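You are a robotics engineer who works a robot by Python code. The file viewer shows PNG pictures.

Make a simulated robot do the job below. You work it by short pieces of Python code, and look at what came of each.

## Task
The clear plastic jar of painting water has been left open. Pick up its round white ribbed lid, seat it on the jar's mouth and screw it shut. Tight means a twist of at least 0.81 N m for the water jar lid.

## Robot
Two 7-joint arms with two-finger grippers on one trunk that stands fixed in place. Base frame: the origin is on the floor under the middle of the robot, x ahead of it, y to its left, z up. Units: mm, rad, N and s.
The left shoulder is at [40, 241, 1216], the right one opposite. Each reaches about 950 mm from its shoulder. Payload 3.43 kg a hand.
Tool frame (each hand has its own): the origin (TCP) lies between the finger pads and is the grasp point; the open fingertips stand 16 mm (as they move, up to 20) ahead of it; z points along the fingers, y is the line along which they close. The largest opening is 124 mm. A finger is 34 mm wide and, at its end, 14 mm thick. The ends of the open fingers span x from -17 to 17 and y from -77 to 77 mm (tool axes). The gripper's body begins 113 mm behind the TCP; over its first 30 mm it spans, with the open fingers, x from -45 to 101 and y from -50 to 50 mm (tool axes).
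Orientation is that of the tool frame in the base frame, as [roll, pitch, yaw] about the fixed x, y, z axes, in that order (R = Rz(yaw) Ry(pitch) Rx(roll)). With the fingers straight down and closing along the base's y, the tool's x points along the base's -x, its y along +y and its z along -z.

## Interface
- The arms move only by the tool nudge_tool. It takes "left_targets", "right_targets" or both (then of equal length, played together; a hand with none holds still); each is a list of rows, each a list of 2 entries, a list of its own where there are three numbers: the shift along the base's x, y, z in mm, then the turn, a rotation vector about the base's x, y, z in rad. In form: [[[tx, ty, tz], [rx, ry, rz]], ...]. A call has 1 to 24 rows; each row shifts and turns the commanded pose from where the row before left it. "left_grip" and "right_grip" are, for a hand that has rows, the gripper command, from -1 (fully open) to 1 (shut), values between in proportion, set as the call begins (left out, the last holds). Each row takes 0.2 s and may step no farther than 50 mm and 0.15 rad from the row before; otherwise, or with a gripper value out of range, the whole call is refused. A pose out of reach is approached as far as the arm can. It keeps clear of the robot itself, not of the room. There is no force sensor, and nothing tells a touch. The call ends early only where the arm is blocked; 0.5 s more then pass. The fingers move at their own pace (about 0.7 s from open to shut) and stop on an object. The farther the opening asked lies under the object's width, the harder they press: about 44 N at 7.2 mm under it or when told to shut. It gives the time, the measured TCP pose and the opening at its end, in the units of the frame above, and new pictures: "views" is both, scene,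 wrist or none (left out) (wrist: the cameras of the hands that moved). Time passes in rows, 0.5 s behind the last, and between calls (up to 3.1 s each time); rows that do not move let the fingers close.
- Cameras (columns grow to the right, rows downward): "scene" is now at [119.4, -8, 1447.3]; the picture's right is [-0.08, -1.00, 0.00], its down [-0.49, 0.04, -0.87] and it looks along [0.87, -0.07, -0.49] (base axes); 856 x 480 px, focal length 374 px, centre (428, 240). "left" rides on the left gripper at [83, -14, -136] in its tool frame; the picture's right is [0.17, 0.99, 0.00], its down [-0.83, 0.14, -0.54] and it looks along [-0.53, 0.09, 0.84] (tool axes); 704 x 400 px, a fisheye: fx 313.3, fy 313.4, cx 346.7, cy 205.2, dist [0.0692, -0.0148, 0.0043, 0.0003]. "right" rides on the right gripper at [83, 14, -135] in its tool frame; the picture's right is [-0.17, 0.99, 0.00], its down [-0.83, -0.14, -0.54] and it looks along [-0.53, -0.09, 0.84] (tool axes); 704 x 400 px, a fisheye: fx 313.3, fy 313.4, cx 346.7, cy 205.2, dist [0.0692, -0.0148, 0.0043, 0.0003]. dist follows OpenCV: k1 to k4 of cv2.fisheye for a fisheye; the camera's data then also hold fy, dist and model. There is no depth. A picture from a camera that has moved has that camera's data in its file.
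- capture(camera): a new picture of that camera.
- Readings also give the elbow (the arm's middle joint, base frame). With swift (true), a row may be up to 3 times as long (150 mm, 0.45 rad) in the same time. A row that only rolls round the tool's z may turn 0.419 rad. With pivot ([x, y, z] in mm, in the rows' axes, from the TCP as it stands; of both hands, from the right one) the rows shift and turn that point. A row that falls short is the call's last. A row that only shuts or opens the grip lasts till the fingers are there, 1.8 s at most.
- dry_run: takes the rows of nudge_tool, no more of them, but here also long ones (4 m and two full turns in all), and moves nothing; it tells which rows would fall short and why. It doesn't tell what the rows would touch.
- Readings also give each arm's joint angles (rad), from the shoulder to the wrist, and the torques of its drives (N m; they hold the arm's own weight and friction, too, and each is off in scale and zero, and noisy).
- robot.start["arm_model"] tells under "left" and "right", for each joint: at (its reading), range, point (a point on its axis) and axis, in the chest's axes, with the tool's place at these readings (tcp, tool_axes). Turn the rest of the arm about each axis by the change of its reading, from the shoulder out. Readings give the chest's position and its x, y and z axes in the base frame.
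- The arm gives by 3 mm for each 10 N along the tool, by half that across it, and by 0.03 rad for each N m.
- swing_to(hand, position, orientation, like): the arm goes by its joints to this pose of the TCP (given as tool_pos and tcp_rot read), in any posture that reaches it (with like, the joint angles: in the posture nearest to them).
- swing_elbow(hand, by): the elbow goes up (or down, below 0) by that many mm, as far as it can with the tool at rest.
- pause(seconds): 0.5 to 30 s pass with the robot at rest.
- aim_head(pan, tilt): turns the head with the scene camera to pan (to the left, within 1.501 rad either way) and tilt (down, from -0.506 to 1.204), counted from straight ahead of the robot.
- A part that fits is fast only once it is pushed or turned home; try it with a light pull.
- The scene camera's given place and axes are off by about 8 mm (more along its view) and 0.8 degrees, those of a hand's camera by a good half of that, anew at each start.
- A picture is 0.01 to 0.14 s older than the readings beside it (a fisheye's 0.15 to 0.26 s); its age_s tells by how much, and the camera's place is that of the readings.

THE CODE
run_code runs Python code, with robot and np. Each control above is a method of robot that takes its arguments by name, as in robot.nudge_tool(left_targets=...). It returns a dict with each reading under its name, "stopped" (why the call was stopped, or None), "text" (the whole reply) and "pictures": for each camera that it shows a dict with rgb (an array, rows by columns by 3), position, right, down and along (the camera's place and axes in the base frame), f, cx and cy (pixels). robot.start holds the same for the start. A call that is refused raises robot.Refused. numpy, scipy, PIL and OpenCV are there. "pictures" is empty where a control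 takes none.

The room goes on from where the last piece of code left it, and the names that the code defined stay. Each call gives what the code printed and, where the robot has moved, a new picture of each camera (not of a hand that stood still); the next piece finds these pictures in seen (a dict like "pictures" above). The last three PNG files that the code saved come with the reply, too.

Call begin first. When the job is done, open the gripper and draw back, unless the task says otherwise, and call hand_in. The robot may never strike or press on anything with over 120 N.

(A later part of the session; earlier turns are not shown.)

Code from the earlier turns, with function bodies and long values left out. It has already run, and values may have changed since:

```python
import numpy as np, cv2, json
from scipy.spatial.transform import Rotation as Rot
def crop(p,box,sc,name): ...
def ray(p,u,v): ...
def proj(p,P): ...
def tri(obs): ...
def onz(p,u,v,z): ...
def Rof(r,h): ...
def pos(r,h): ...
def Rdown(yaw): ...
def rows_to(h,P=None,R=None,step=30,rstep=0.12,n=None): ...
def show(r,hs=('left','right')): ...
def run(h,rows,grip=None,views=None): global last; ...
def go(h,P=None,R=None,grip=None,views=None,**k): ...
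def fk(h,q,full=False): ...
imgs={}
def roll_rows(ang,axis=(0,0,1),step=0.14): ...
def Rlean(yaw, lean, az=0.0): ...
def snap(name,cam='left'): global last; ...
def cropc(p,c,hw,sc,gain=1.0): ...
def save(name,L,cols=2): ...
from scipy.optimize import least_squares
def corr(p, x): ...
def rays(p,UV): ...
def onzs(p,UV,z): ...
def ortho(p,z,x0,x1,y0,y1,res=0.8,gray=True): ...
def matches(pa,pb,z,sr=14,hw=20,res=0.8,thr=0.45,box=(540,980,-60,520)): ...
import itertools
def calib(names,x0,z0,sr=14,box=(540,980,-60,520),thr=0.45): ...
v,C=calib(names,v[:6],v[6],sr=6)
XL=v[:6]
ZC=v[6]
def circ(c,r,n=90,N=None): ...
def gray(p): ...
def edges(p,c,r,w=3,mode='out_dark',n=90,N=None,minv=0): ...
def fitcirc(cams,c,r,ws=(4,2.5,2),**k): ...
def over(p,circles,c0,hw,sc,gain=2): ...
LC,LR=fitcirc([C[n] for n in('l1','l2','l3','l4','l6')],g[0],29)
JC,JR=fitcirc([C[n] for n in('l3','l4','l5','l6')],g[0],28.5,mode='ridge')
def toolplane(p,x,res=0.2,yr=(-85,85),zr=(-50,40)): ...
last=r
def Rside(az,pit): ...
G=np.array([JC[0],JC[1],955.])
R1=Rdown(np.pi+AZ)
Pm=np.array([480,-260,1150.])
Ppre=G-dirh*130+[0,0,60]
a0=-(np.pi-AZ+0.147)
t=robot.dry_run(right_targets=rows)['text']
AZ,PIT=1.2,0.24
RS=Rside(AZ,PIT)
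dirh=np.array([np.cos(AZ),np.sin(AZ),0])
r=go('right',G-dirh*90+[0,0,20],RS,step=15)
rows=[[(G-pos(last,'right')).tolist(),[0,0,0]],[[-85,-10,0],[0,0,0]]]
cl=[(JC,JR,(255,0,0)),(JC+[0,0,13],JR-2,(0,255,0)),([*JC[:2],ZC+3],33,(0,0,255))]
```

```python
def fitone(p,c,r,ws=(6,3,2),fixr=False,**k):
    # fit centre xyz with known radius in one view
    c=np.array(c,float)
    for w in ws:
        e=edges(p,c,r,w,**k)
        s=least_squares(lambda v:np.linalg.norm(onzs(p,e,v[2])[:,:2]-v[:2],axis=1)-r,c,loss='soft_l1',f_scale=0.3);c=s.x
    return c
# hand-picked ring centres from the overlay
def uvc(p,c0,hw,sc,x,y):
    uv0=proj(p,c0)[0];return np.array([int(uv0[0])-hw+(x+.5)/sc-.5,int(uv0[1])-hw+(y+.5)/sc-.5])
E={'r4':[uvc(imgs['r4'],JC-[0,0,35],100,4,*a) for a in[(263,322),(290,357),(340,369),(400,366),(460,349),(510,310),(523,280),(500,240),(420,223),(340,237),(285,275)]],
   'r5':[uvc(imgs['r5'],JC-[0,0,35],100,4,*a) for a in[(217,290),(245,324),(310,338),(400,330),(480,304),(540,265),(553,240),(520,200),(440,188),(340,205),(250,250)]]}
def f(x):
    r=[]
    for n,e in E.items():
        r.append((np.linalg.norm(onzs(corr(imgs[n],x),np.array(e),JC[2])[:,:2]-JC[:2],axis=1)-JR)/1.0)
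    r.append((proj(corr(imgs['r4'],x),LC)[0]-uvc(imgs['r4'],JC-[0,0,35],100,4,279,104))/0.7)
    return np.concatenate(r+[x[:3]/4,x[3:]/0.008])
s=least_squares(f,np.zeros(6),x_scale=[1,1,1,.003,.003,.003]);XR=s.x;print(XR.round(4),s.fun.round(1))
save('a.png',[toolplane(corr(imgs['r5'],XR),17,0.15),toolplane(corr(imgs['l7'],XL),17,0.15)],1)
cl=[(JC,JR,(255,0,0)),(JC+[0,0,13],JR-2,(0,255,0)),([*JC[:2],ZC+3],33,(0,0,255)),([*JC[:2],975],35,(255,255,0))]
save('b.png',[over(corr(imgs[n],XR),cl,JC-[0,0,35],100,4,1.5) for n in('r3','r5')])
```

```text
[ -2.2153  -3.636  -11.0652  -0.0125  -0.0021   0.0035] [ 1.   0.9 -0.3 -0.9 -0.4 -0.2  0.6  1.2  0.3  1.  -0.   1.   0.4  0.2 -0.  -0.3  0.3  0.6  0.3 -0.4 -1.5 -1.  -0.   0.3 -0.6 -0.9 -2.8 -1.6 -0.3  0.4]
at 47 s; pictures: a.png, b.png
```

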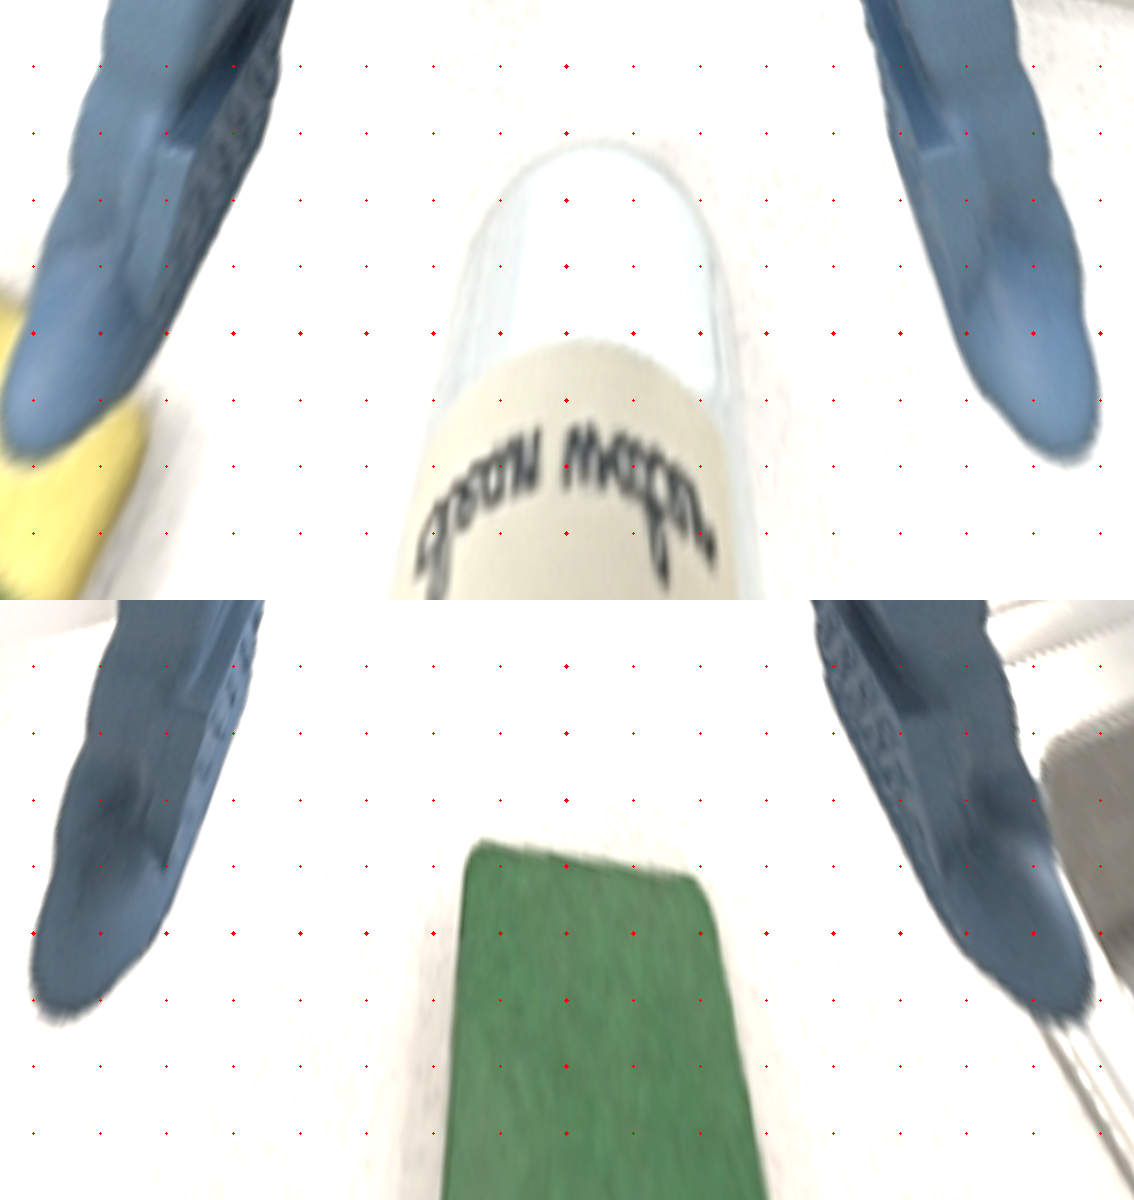

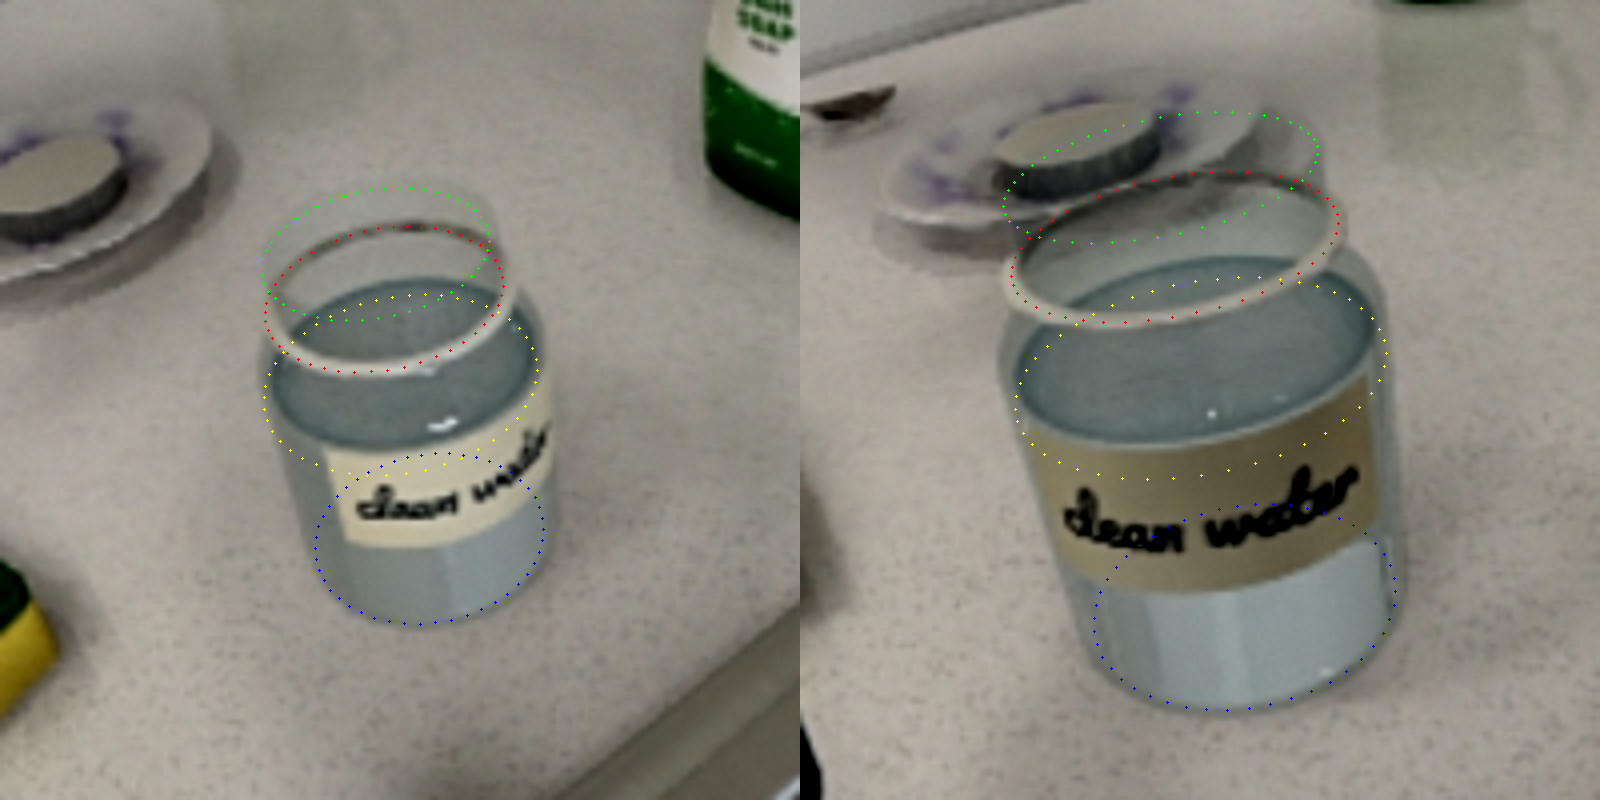

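```python
def cg(p,c,hw,sc):
    a=cropc(p,c,hw,sc).astype(float);return np.clip(255*(a/130)**0.9,0,255).astype('uint8')
pts={'l7':[(174,363),(494,382),(210,215),(455,248)],'r5':[(209,379),(498,356),(240,250),(474,218)]}
L=[]
for n in pts:
    for c in pts[n]: L.append(cg(imgs[n],c,25,8))
save('a.png',L,4)
```

```text
at 47 s; pictures: a.png
```

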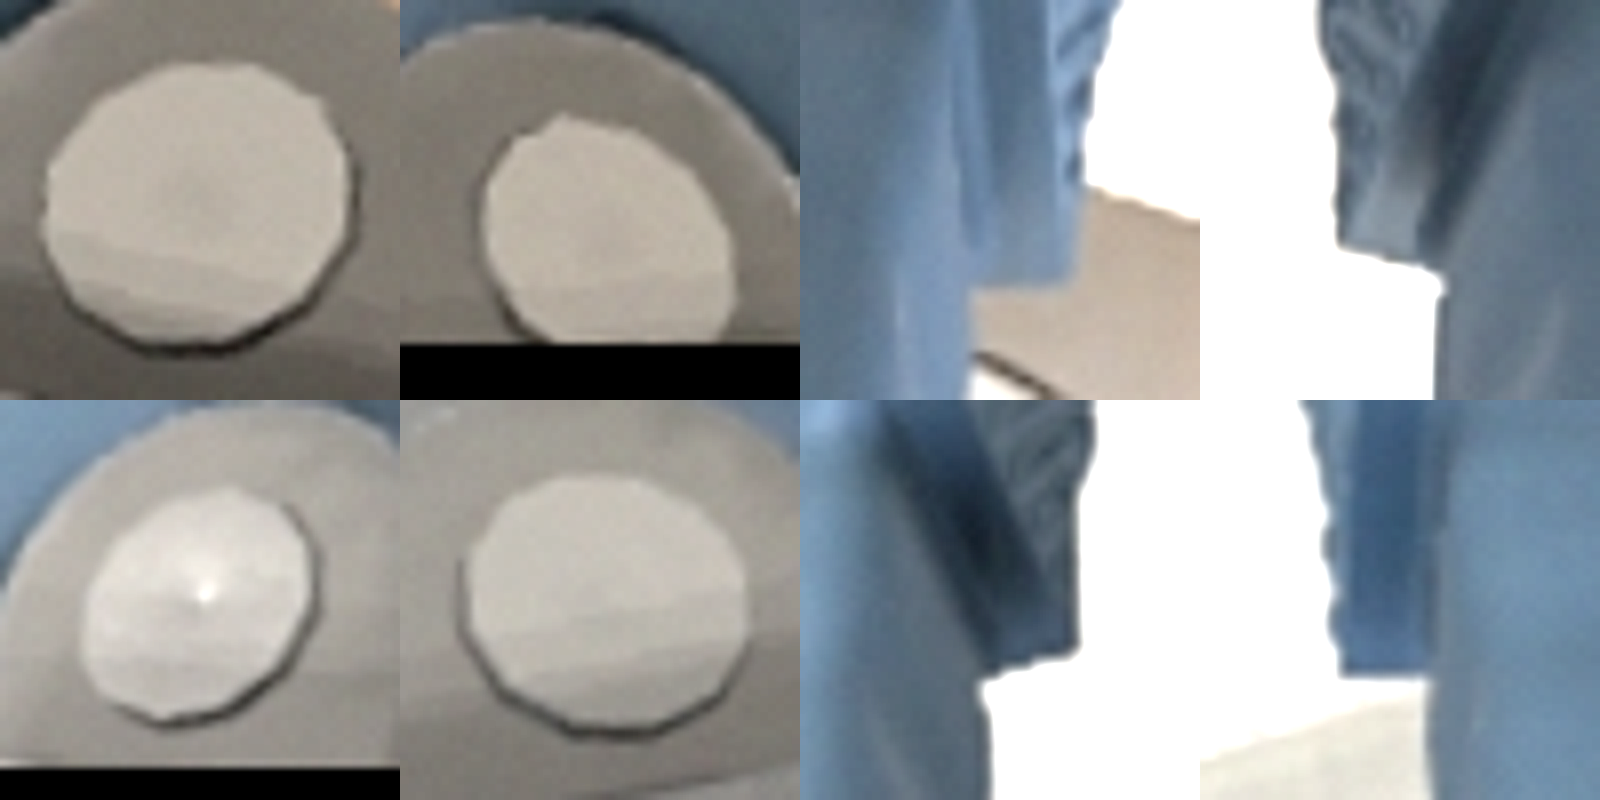

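```python
FF={'l7':dict(h=[(173.2,362.8),(494.7,385.9)],p=[(218.9,225.3),(446.8,253.3)]),'r5':dict(h=[(208.1,379.1),(498.4,355.7)],p=[(249.4,256.4),(465.9,227.2)])}
N=['l1','l2','l3','l4','l5','l6','l7','r2','r3','r4','r5']
def build(N,Cs,z,sr=10,box=(500,980,-100,520)):
    MM={}
    for a,b in itertools.combinations(N,2):
        M=matches(Cs[a],Cs[b],z,sr=sr,box=box,thr=0.45)
        if len(M)>=8: MM[a,b]=M[np.random.permutation(len(M))[:40]]
    return MM
Cs={n:corr(imgs[n],XL if n[0]=='l' else XR) for n in N}
MM=build(N,Cs,ZC)
print({k:len(m) for k,m in MM.items()})
EL={n:edges(C[n],LC,LR,2) for n in('l1','l2','l3','l4','l6')}
EJ={n:edges(C[n],JC,JR,2,mode='ridge') for n in('l3','l4','l5','l6')}
EJ.update({n:np.array(e) for n,e in E.items()})
def camsJ(v): return {n:corr(corr(imgs[n],v[:6] if n[0]=='l' else v[6:12]),v[27+6*i:33+6*i]) for i,n in enumerate(N)}
def fJ(v):
    Cc=camsJ(v);r=[]
    for (a,b),M in MM.items(): r.append(((onzs(Cc[a],M[:,:2],v[12])-onzs(Cc[b],M[:,2:4],v[12]))[:,:2]/0.5).ravel())
    for EE,o in((EL,13),(EJ,17)):
        for n,e in EE.items(): r.append((np.linalg.norm(onzs(Cc[n],e,v[o+2])[:,:2]-v[o:o+2],axis=1)-v[o+3])/0.8)
    r=np.concatenate(r); r=np.sign(r)*np.sqrt(np.log1p(r**2)); q=[]
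    for n,d in FF.items():
        p=corr(imgs[n],v[:6] if n[0]=='l' else v[6:12])
        for k,o in(('h',21),('p',24)):
            for sg,uv in zip((-1,1),d[k]):
                q.append((proj(p,p['R'].apply(v[o:o+3]*[1,sg,1])+p['tcp'])[0]-uv)/0.7)
    q.append([(v[24]+17)/2])
    return np.concatenate([r,*q,v[:3]/4,v[3:6]/0.008,v[6:9]/4,v[9:12]/0.008,(v[27:].reshape(-1,6)/np.array([.6,.6,.6,.002,.002,.002])).ravel()])
v0=np.concatenate([XL,XR,[ZC],LC,[LR],JC,[JR],[20,38,-105],[-17,56,-22],np.zeros(6*len(N))])
xs=np.concatenate([np.tile([1,1,1,.003,.003,.003],2),np.ones(15),np.tile([1,1,1,.003,.003,.003],len(N))])
s=least_squares(fJ,v0,x_scale=xs,max_nfev=30);sd=np.sqrt(np.diag(np.linalg.inv(s.jac.T@s.jac)));v=s.x
for nm,a,b in(('XL',0,6),('XR',6,12),('z',12,13),('lid',13,17),('jar',17,21),('hinge',21,24),('pad',24,27)): print(nm,v[a:b].round(4),sd[a:b].round(4))
print(v[27:].reshape(-1,6).round(4)); print(s.fun[-6*len(N)-29:-6*len(N)].round(1))
```

```text
{('l1', 'l2'): 40, ('l1', 'l3'): 40, ('l1', 'l4'): 40, ('l1', 'l5'): 40, ('l1', 'l6'): 40, ('l1', 'l7'): 40, ('l1', 'r3'): 40, ('l1', 'r4'): 40, ('l1', 'r5'): 40, ('l2', 'l3'): 40, ('l2', 'l4'): 40, ('l2', 'l5'): 32, ('l2', 'l6'): 40, ('l2', 'l7'): 40, ('l2', 'r3'): 19, ('l3', 'l4'): 40, ('l3', 'l5'): 40, ('l3', 'l6'): 40, ('l3', 'l7'): 40, ('l3', 'r3'): 40, ('l3', 'r4'): 40, ('l3', 'r5'): 40, ('l4', 'l5'): 40, ('l4', 'l6'): 40, ('l4', 'l7'): 40, ('l4', 'r3'): 40, ('l4', 'r4'): 40, ('l4', 'r5'): 40, ('l5', 'l6'): 40, ('l5', 'l7'): 40, ('l5', 'r3'): 40, ('l5', 'r4'): 40, ('l5', 'r5'): 40, ('l6', 'l7'): 40, ('l6', 'r3'): 40, ('l6', 'r4'): 40, ('l6', 'r5'): 40, ('l7', 'r3'): 40, ('l7', 'r4'): 32, ('l7', 'r5'): 27, ('r3', 'r4'): 40, ('r3', 'r5'): 40, ('r4', 'r5'): 40}
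XL [ 4.4308  3.5422 -0.1178 -0.0073 -0.0002  0.005 ] [0.2319 0.3112 0.699  0.0008 0.0009 0.0012]
XR [ 0.5091 -1.6364 -8.7601 -0.0095 -0.0032  0.0017] [0.2883 0.3195 0.7916 0.0012 0.0013 0.0012]
z [911.7017] [0.4636]
lid [801.682  286.0233 932.1262  30.4085] [0.3362 0.3528 0.4839 0.0651]
jar [749.6264  27.286  999.9445  29.0223] [0.2891 0.3556 0.4966 0.066 ]
hinge [  11.5403   39.6271 -104.5564] [1.3214 0.7189 0.9621]
pad [-14.9069  57.3748 -19.8739] [1.5627 0.9342 2.0036]
[[-0.7358 -0.0904  1.0093  0.0025  0.0001  0.0001]
 [-0.0572 -0.7368 -0.826  -0.0007  0.     -0.0018]
 [-1.3727 -0.684   0.9153  0.0004 -0.001  -0.0005]
 [ 0.0965 -0.6863 -0.3466 -0.0005 -0.0013 -0.0004]
 [ 0.4548  1.0376 -0.2956 -0.0005  0.0007 -0.0009]
 [-0.1428 -0.1277 -1.2578  0.0001 -0.0001  0.0011]
 [ 0.8295  0.6132  0.0698 -0.001  -0.0004  0.0002]
 [ 0.      0.     -0.      0.     -0.      0.    ]
 [-1.9378  0.407   0.9828  0.0004  0.0001  0.0006]
 [ 0.026   0.31    0.4134 -0.0011 -0.0017  0.0011]
 [ 0.1606 -0.0466 -0.8928 -0.0005 -0.0017 -0.0017]]
[ 1.1 -1.1  0.   1.4 -0.1 -0.8 -0.3  1.  -0.3 -0.3  0.7  0.2  0.6 -0.5  0.6  0.2  1.   1.1  0.9 -0.  -0.9 -0.   0.6  0.1 -0.4 -2.2 -1.2 -0.4  0.2]
at 47 s; pictures: none, as the robot has not moved
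```

```python
XL,XR,ZC=v[:6].copy(),v[6:12].copy(),v[12];LC,LR,JC,JR=v[13:16].copy(),v[16],v[17:20].copy(),v[20];JC0=JC.copy()
def gw(w): return float(np.clip((62.5-w)/61.8,-1,1))
def err(h,P,R): return (np.array(P)-pos(last,h)).round(1),(R*Rof(last,h).inv()).as_rotvec().round(4)
G=np.array([JC[0],JC[1],953.])+5*dirh
r=go('right',G-dirh*60+[0,0,5],RS,step=10); print(err('right',G-dirh*60+[0,0,5],RS))
r=go('right',G,RS,step=8); print(err('right',G,RS)); show(r,['right']); snap('r6','right')
cl=[(JC,JR,(255,0,0)),(JC+[0,0,13],JR-2,(0,255,0)),([*JC[:2],ZC+3],33,(0,0,255)),([*JC[:2],975],36,(255,255,0))]
save('b.png',[over(corr(imgs['r6'],XR),cl,JC-[0,0,30],160,3,1.5)],1)
```

```text
(array([-0.5,  0.7,  0.5]), array([-0.0035,  0.0027, -0.0026]))
(array([-0.4,  0.8, -0.5]), array([ 0.0033, -0.0046, -0.0012]))
right t 50.2 [751.8, 31.1, 953.5] [-3.129, -1.326, 1.189] w 123.8 
   q [1.517, 0.251, -2.253, 0.88, -2.183, -0.81, 1.206] 
   tau [26.52, 0.08, 7.92, -4.96, 0.6, -0.48, -0.15] elbow [399.6, -309.4, 1176.7]
at 51 s; pictures: scene, right, b.png
```

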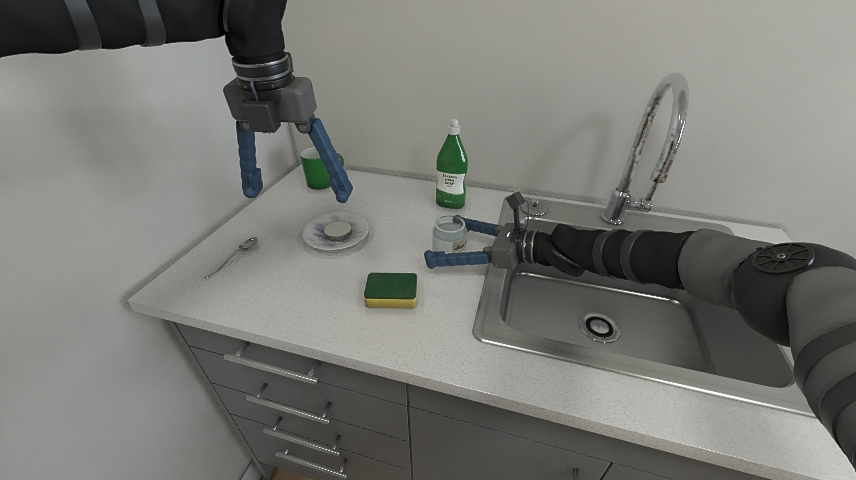

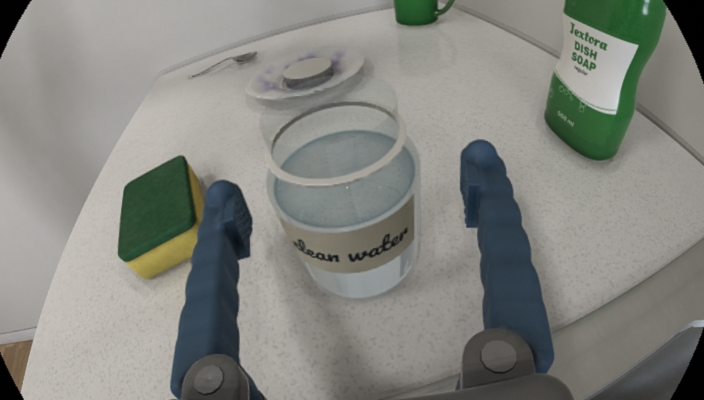

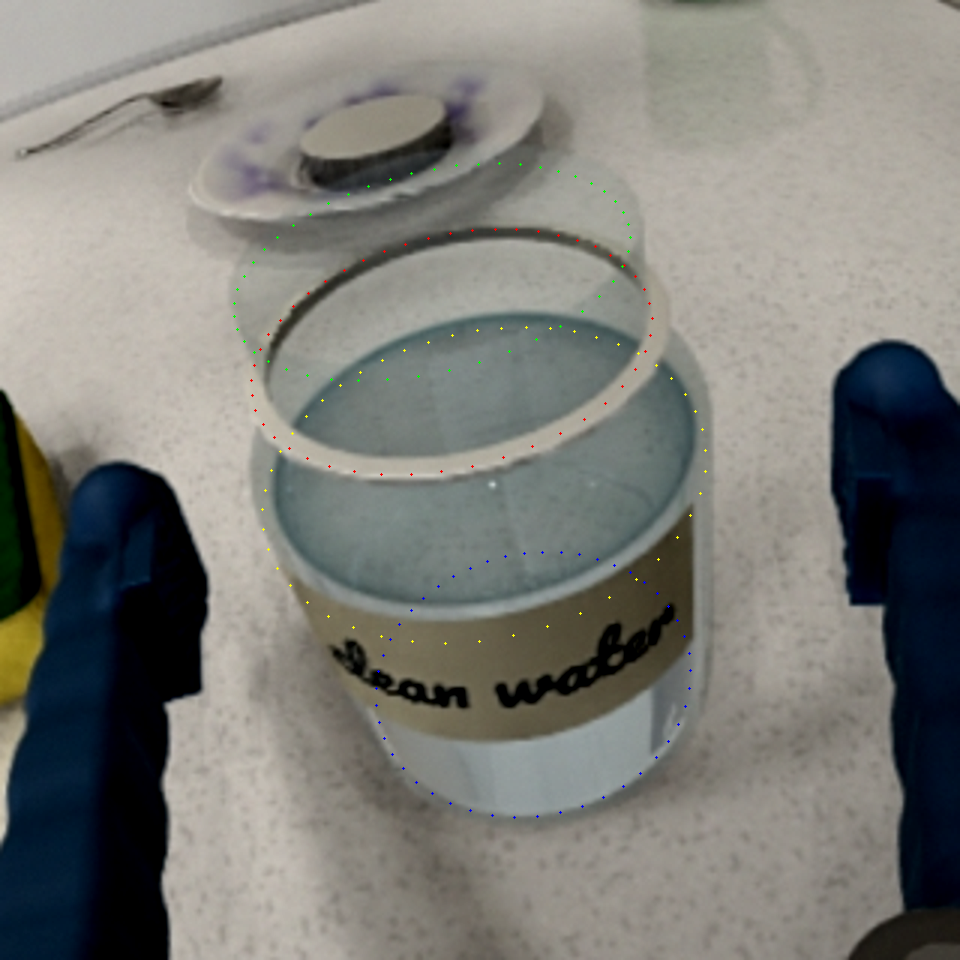

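```python
Z=[[0,0,0],[0,0,0]]
def grip(h,w,n=2):
    r=run(h,[Z]*n,grip=gw(w) if w is not None else 1.0); print('ask',w,'->',r[h+'_grip_width'],r[h+'_tool_pos']); return r
for w in (100,85,78,73,69,65,61): grip('right',w)
show(last,['right']); snap('r7','right')
save('b.png',[over(corr(imgs['r7'],XR),cl,JC-[0,0,30],160,3,1.5)],1)
```

```text
ask 100 -> 99.9 [751.7, 32.5, 953.5]
ask 85 -> 84.7 [751.7, 32.5, 953.5]
ask 78 -> 77.9 [751.7, 32.5, 953.5]
ask 73 -> 72.6 [751.7, 32.4, 953.5]
ask 69 -> 69.9 [751.6, 32.5, 953.6]
ask 65 -> 69.9 [751.6, 32.5, 953.5]
ask 61 -> 69.9 [751.6, 32.5, 953.5]
right t 57.5 [751.6, 32.5, 953.5] [-3.136, -1.327, 1.195] w 69.9 
   q [1.517, 0.25, -2.253, 0.878, -2.183, -0.81, 1.204] 
   tau [26.23, 0.43, 7.25, -4.57, 0.57, -0.31, -0.08] elbow [399.8, -305.8, 1174.1]
at 58 s; pictures: scene, right, b.png
```

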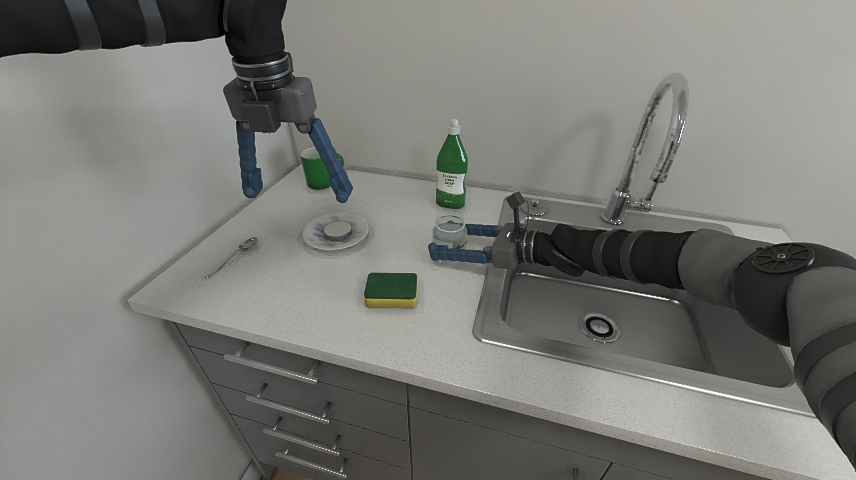

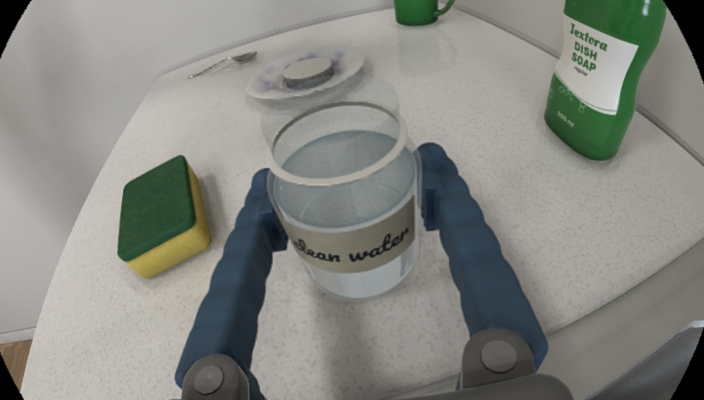

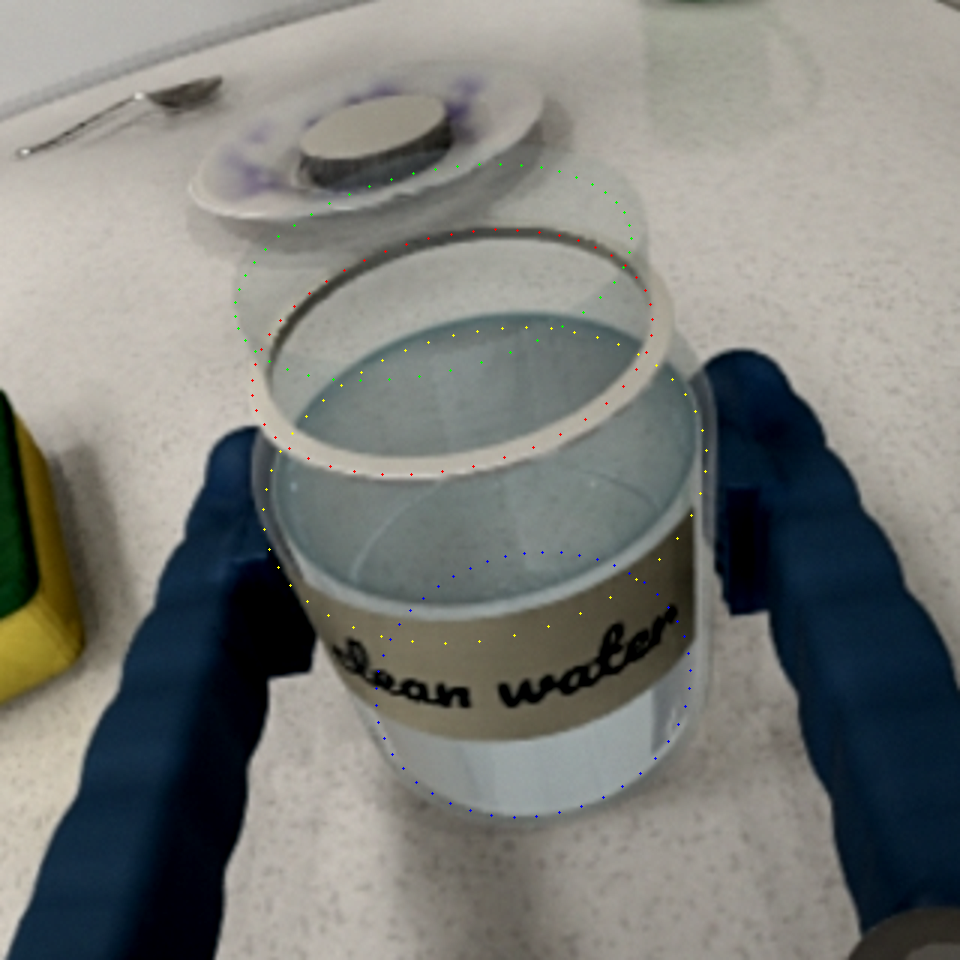

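```python
RG0=(pos(last,'right'),Rof(last,'right'))
def smooth(d,n,w=(0,0,0)):
    s=0.5-0.5*np.cos(np.linspace(0,np.pi,n+1));ds=np.diff(s)
    return [[(np.array(d,float)*k).tolist(),(np.array(w,float)*k).tolist()] for k in ds]
r=run('right',smooth([0,0,8],6)); show(r,['right']); snap('r8','right')
DJ=np.array([-82,-13,0.])
r=run('right',smooth(DJ,20)); show(r,['right']); print(err('right',RG0[0]+DJ+[0,0,8],RG0[1]))
```

```text
right t 59.7 [751.8, 30.8, 961.2] [-3.134, -1.326, 1.195] w 69.9 
   q [1.534, 0.258, -2.255, 0.899, -2.183, -0.801, 1.206] 
   tau [29.28, 0.9, 8.59, -5.2, 0.95, -0.65, -0.11] elbow [398.3, -311.5, 1184.0]
right t 64.5 [668.5, 18.5, 961.3] [3.141, -1.327, 1.195] w 69.2 
   q [1.574, 0.501, -2.162, 1.396, -2.142, -0.525, 0.82] 
   tau [23.46, 0.15, 10.04, -0.58, 0.27, -0.82, -0.08] elbow [376.1, -396.5, 1198.7]
(array([1.1, 1. , 0.2]), array([0.0005, 0.0014, 0.007 ]))
at 64 s; pictures: scene, right
```

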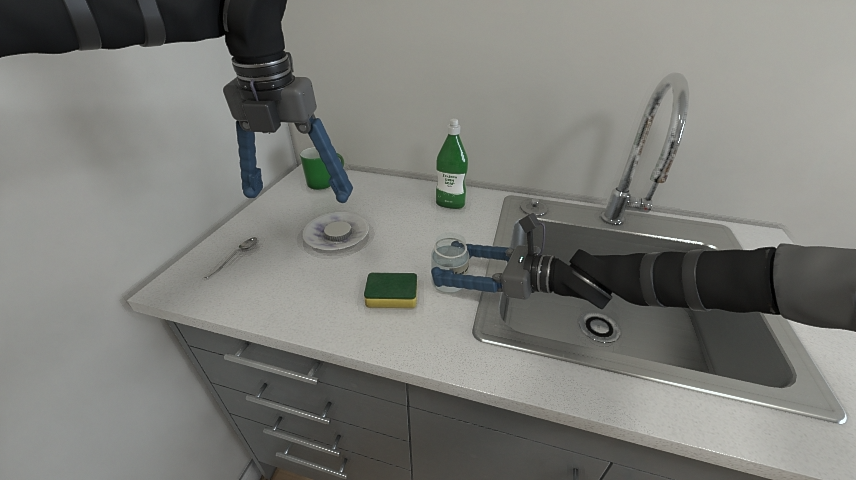

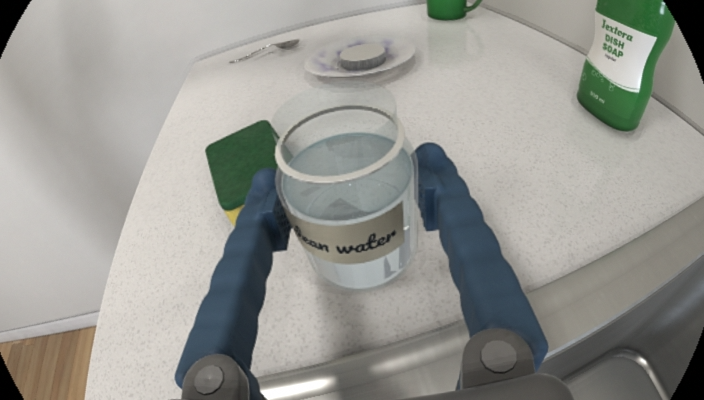

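```python
p=dict(seen['right']);p['tcp']=pos(last,'right');p['R']=Rof(last,'right');imgs['r9']=p
def ringfit(p,c0,ws=(6,3,2)):
    return fitone(p,c0,JR,ws,mode='ridge')
L=[]
for n,c in(('r7',JC),('r8',JC+[0,0,8]),('r9',JC+DJ+[0,0,8])):
    L.append(cropc(imgs[n],(345,190),125,3,1.5))
save('a.png',L,3)
```

```text
at 64 s; pictures: none, as the robot has not moved
```

View /workdir/runs/start0/a.png

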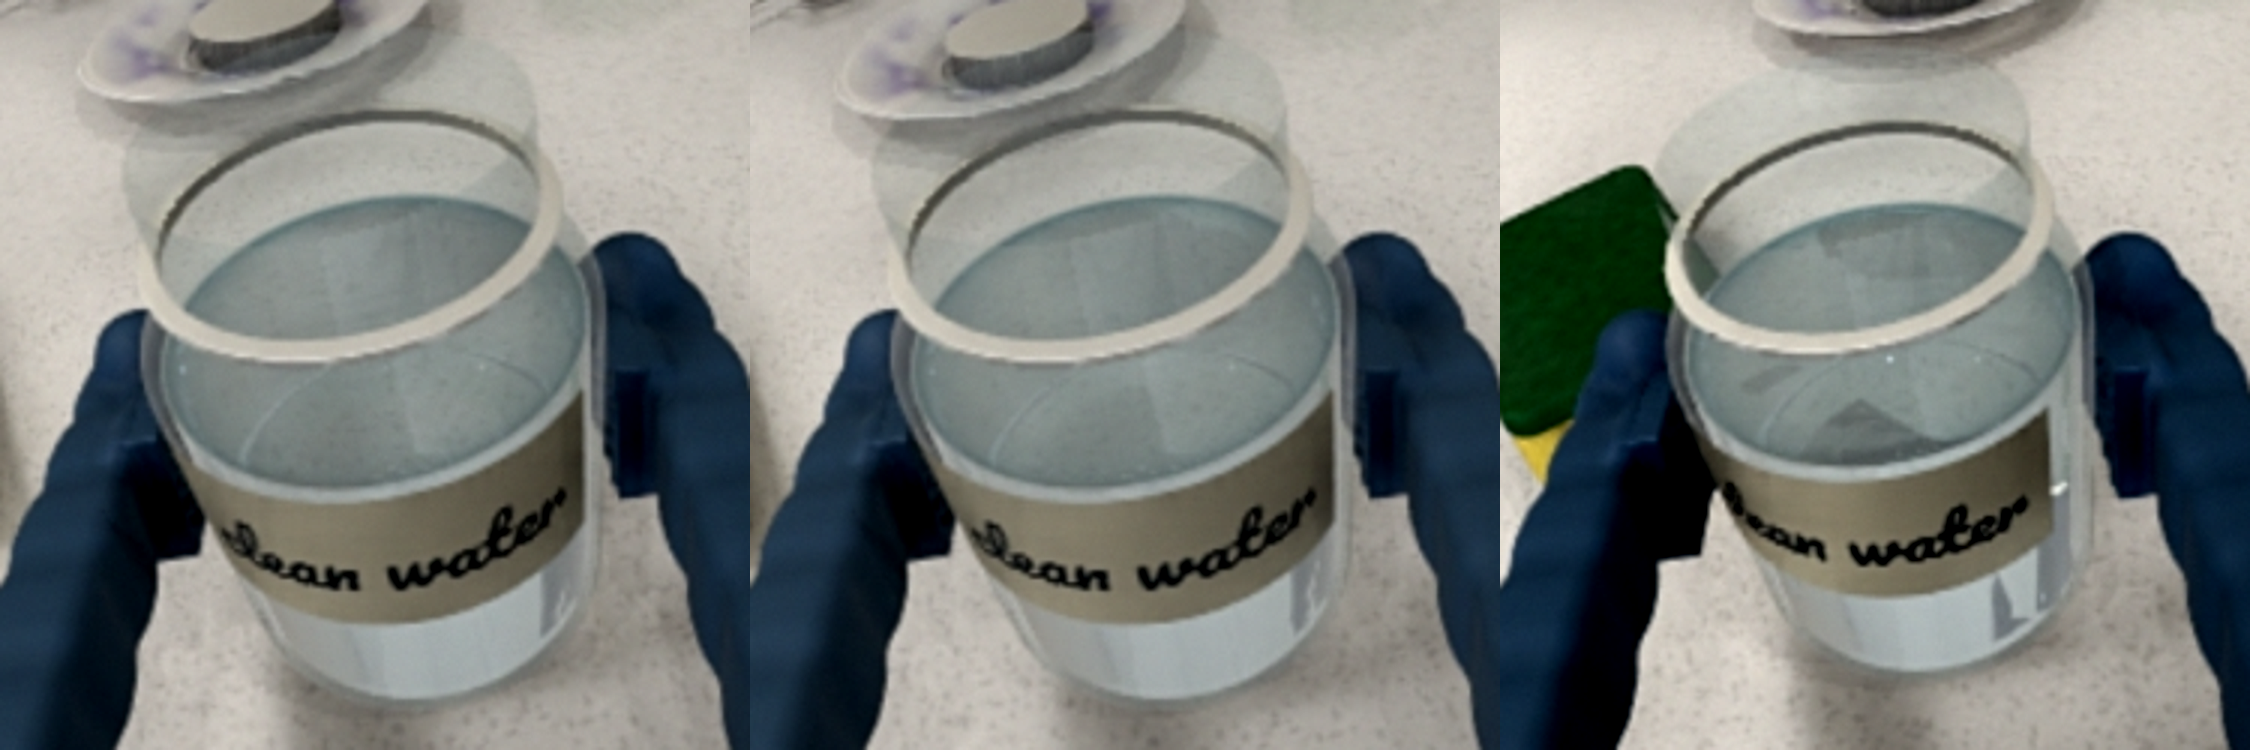

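```python
def fit5(p,uv,r,c0):
    d=rays(p,uv);o=np.array(p['position'])
    def f(v):
        n=Rot.from_rotvec([v[3],v[4],0]).apply([0,0,1]);t=((v[:3]-o)@n)/(d@n);return np.linalg.norm(o+d*t[:,None]-v[:3],axis=1)-r
    s=least_squares(f,[*c0,0,0],x_scale=[1,1,1,.02,.02]);return s.x.round(3),np.abs(s.fun).mean().round(2)
def U(a,k): return np.array([(220+(x-750*k+.5)/3-.5,65+(y+.5)/3-.5) for x,y in a])
e7=U([(148,275),(165,310),(220,340),(300,351),(400,335),(480,297),(535,248),(552,205),(530,155),(470,122),(400,115),(300,140),(220,185),(165,235)],0)
e9=U([(1676,270),(1693,303),(1745,333),(1810,342),(1900,327),(1980,290),(2030,245),(2044,207),(2022,163),(1970,134),(1900,127),(1810,148),(1740,187),(1692,232)],2)
for n,e,c in(('r7',e7,JC),('r9',e9,JC+DJ)):
    p=corr(imgs[n],XR);x=fit5(p,e,28.6,c);print(n,x,'in tool',p['R'].inv().apply(x[0][:3]-p['tcp']).round(1))
print(last['text'])
```

```text
r7 (array([ 750.593,   24.605, 1000.876,   -0.064,   -0.029]), np.float64(0.49)) in tool [ 44.1   1.8 -18.9]
r9 (array([673.136,  21.394, 998.949,  -0.058,  -0.023]), np.float64(0.32)) in tool [37.6  3.3 -4.8]
t: 64.5
left_tool_pos: [602.0, 258.4, 1149.3]
left_tcp_rot: [-3.139, -0.102, -0.001]
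left_grip_width: 123.8
left_joint angles: [2.22, 0.641, -2.11, 1.447, -1.66, 1.752, 0.119]
left_joint torques: [20.3, -4.62, 8.8, -4.9, 0.13, -0.08, 0.14]
left_elbow: [294.0, 438.7, 1386.8]
right_tool_pos: [668.5, 18.5, 961.3]
right_tcp_rot: [3.141, -1.327, 1.195]
right_grip_width: 69.2
right_joint angles: [1.574, 0.501, -2.162, 1.396, -2.142, -0.525, 0.82]
right_joint torques: [23.46, 0.15, 10.04, -0.58, 0.27, -0.82, -0.08]
right_elbow: [376.1, -396.5, 1198.7]
right joints allow a turn about the tool's z of: [2.269, -4.189]
chest position: [-0.8, -0.5, 1216.4]
chest axes: [[1.0, 0.0, 0.0], [0.0, 1.0, 0.0], [0.0, 0.0, 1.0]]
head pan, tilt: [0.099, 0.649]
at 64 s; pictures: none, as the robot has not moved
```

```python
r=go('left',[680,170,1090],Rlean(np.pi,0.15)); snap('l10'); show(last)
r=go('left',[690,40,1150],Rlean(np.pi,0.15)); snap('l11'); snap('r10','right')
J=np.array([672,24,1000.])
cs=[corr(imgs[n],XL) for n in('l10','l11')]
J1,_=fitcirc(cs,J,JR,ws=(5,3,2),mode='ridge')
cl=[(J1,JR,(255,0,0)),(J1+[0,0,13],JR-2,(0,255,0)),([*J1[:2],ZC+3],33,(0,0,255))]
save('a.png',[over(c,cl,J1-[0,0,25],80,5,1.5) for c in cs])
save('b.png',[cropc(imgs[n],(345,190),125,3,1.5) for n in('r9','r10')])
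```

```text
left t 66.6 [675.8, 171.1, 1087.0] [3.137, -0.148, 0.001] w 123.8 
   q [2.005, 0.398, -2.044, 1.189, -1.66, 1.609, 0.206] 
   tau [23.71, -0.61, 8.36, -4.84, 0.11, -0.13, 0.16] elbow [361.9, 359.0, 1351.2]
right t 66.6 [668.3, 18.7, 961.3] [-3.138, -1.325, 1.193] w 69.2 
   q [1.574, 0.501, -2.162, 1.396, -2.142, -0.527, 0.822] 
   tau [23.79, 0.75, 10.15, -1.69, 0.36, -0.55, -0.15] elbow [374.3, -395.5, 1201.2]
c [ 671.3   23.3 1002.7] r 28.39 res 0.09 [66, 90]
at 69 s; pictures: scene, left, a.png, b.png
```

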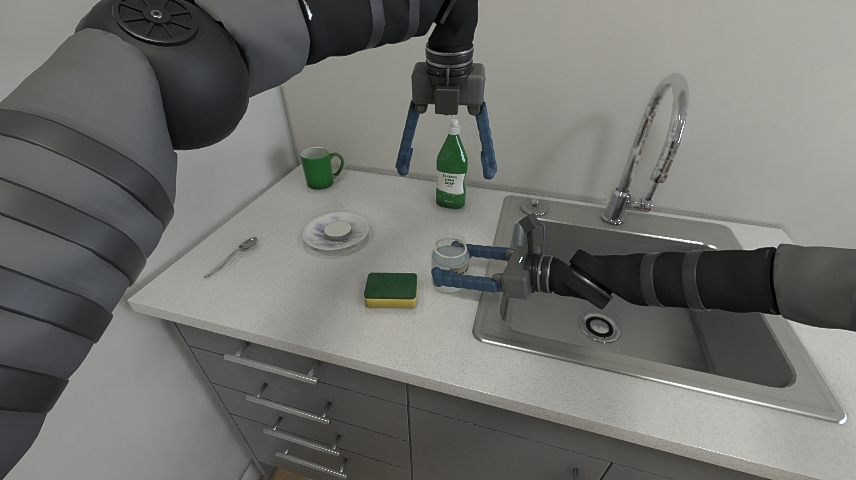

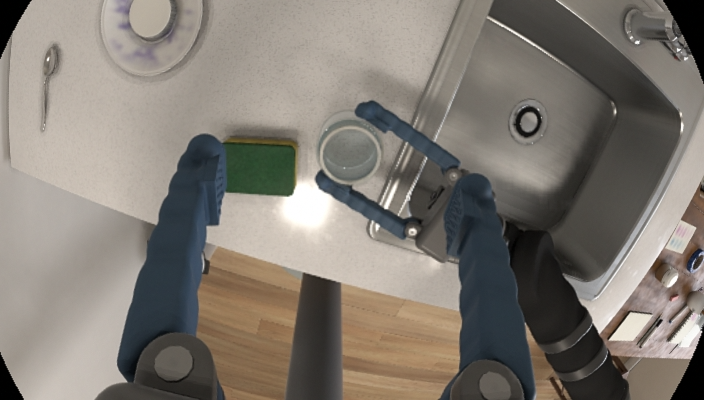

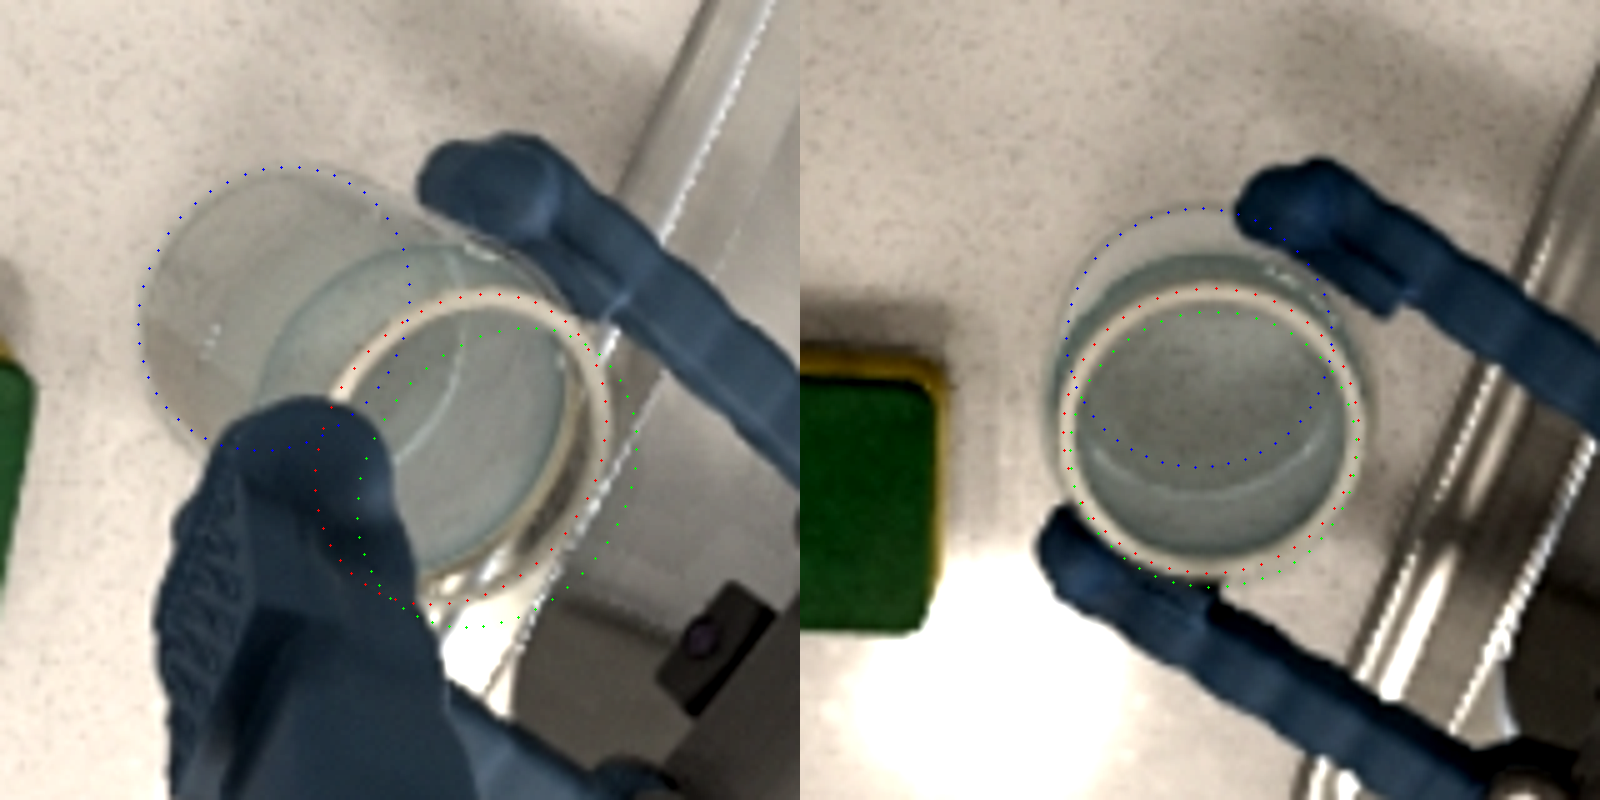

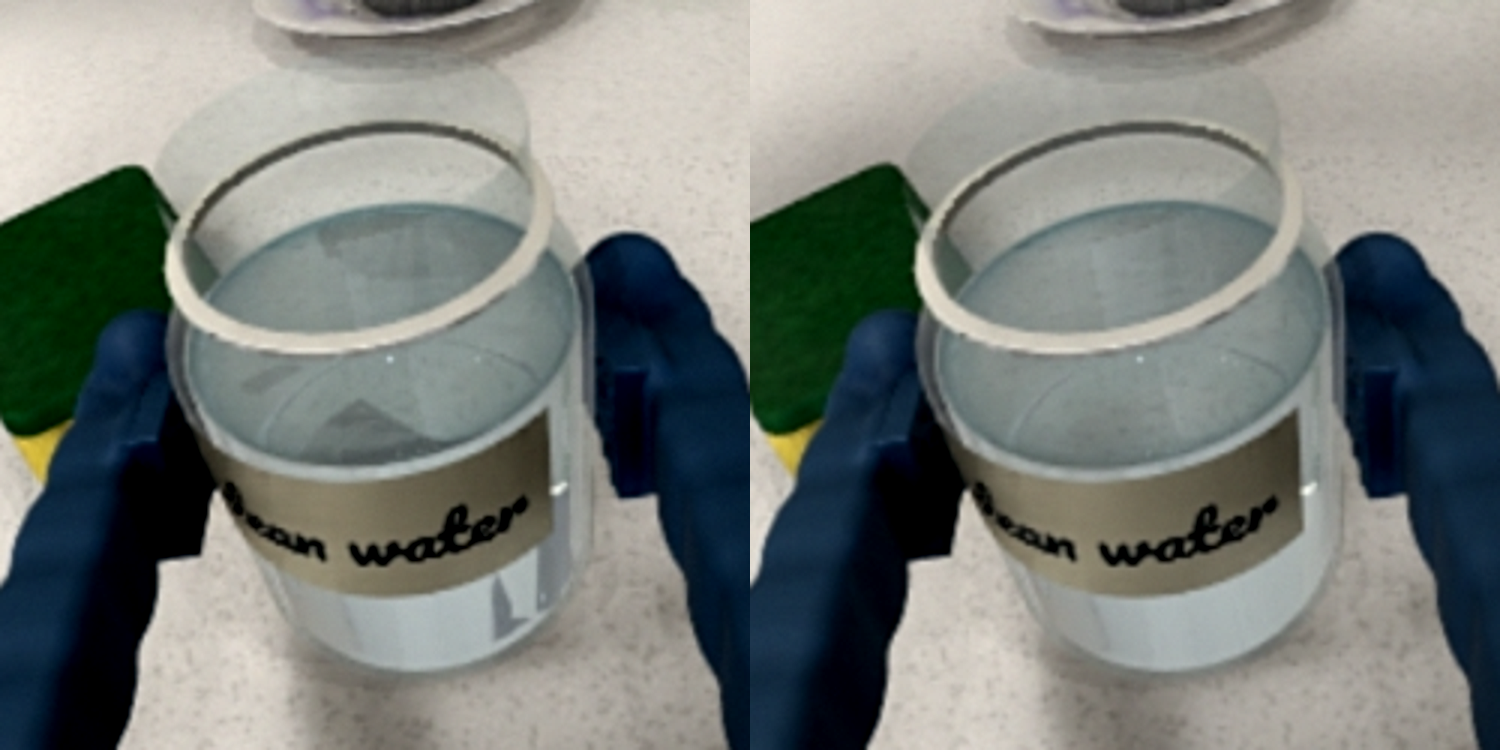

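```python
r=run('right',smooth([0,0,-2],3)); show(r,['right']); snap('r11','right')
for w in (66,71,80,92): grip('right',w)
snap('r12','right'); snap('l12')
save('b.png',[cropc(imgs[n],(345,190),125,3,1.5) for n in('r10','r11','r12')],3)
print(ringfit(corr(imgs['l11'],XL),J1,(3,2)),ringfit(corr(imgs['l12'],XL),J1,(3,2)))
```

```text
right t 69.9 [668.4, 18.5, 961.3] [-3.137, -1.326, 1.193] w 69.2 
   q [1.574, 0.501, -2.162, 1.395, -2.142, -0.527, 0.822] 
   tau [22.81, 0.28, 9.01, -1.11, 0.2, -0.28, -0.02] elbow [374.7, -393.3, 1198.1]
ask 66 -> 69.2 [668.3, 18.5, 961.3]
ask 71 -> 71.1 [667.5, 18.8, 960.1]
ask 80 -> 80.0 [667.7, 18.7, 960.3]
ask 92 -> 92.1 [667.7, 18.7, 960.3]
[669.7380242   22.90953184 997.04269252] [669.432026    22.84025711 996.97900636]
at 75 s; pictures: scene, right
```

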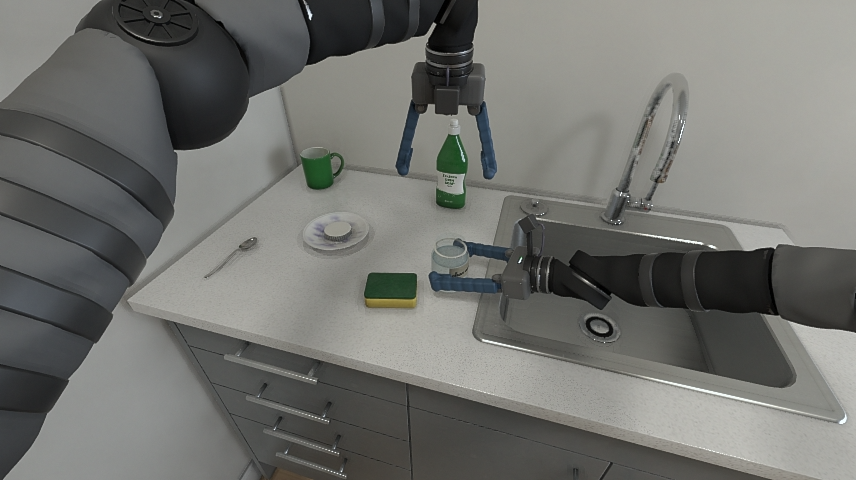

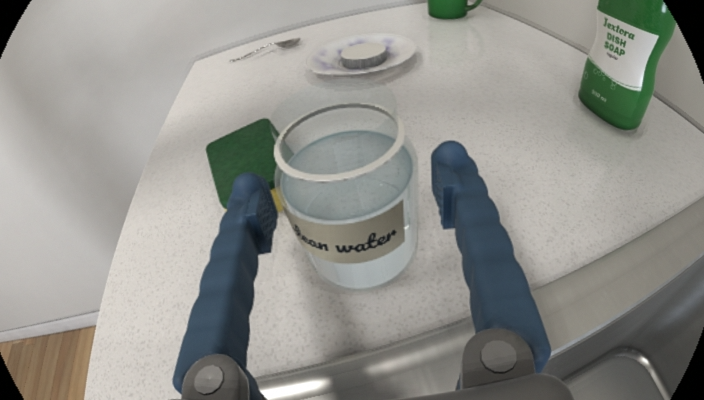

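```python
LEAN=0.32;LAZ=0.06
RLd=Rlean(np.pi+LAZ,LEAN,LAZ)
PL=np.array([LC[0]+1,LC[1],943.])
r=go('left',[740,230,1090],Rlean(np.pi+LAZ,0.25,LAZ))
rows=[[(PL+[0,0,40]-pos(last,'left')).tolist(),(RLd*Rof(last,'left').inv()).as_rotvec().tolist()],[[0,0,-45],[0,0,0]]]
t=robot.dry_run(left_targets=rows)['text'];print(t)
if 'every row' in t:
    r=go('left',PL+[0,0,40],RLd,step=20,grip=gw(72)); print(err('left',PL+[0,0,40],RLd)); show(r,['left']); p=corr(snap('l13'),XL)
    c=fitone(p,LC,LR,(3,2)); print(c)
    save('a.png',[over(p,[(LC,LR,(255,0,0))],LC,110,4,1.5)],1)
```

```text
every row is in reach
(array([2.2, 0.5, 1. ]), array([ 0.0057, -0.0057,  0.0007]))
left t 78.8 [800.5, 285.5, 982.0] [3.136, -0.314, 0.061] w 71.5 
   q [1.688, 0.323, -1.997, 0.602, -1.66, 1.354, -0.065] 
   tau [26.12, -0.7, 5.58, -3.84, 0.04, -0.37, 0.12] elbow [394.2, 330.1, 1245.2]
[802.76391276 286.15039468 933.30873708]
at 79 s; pictures: scene, left, a.png
```

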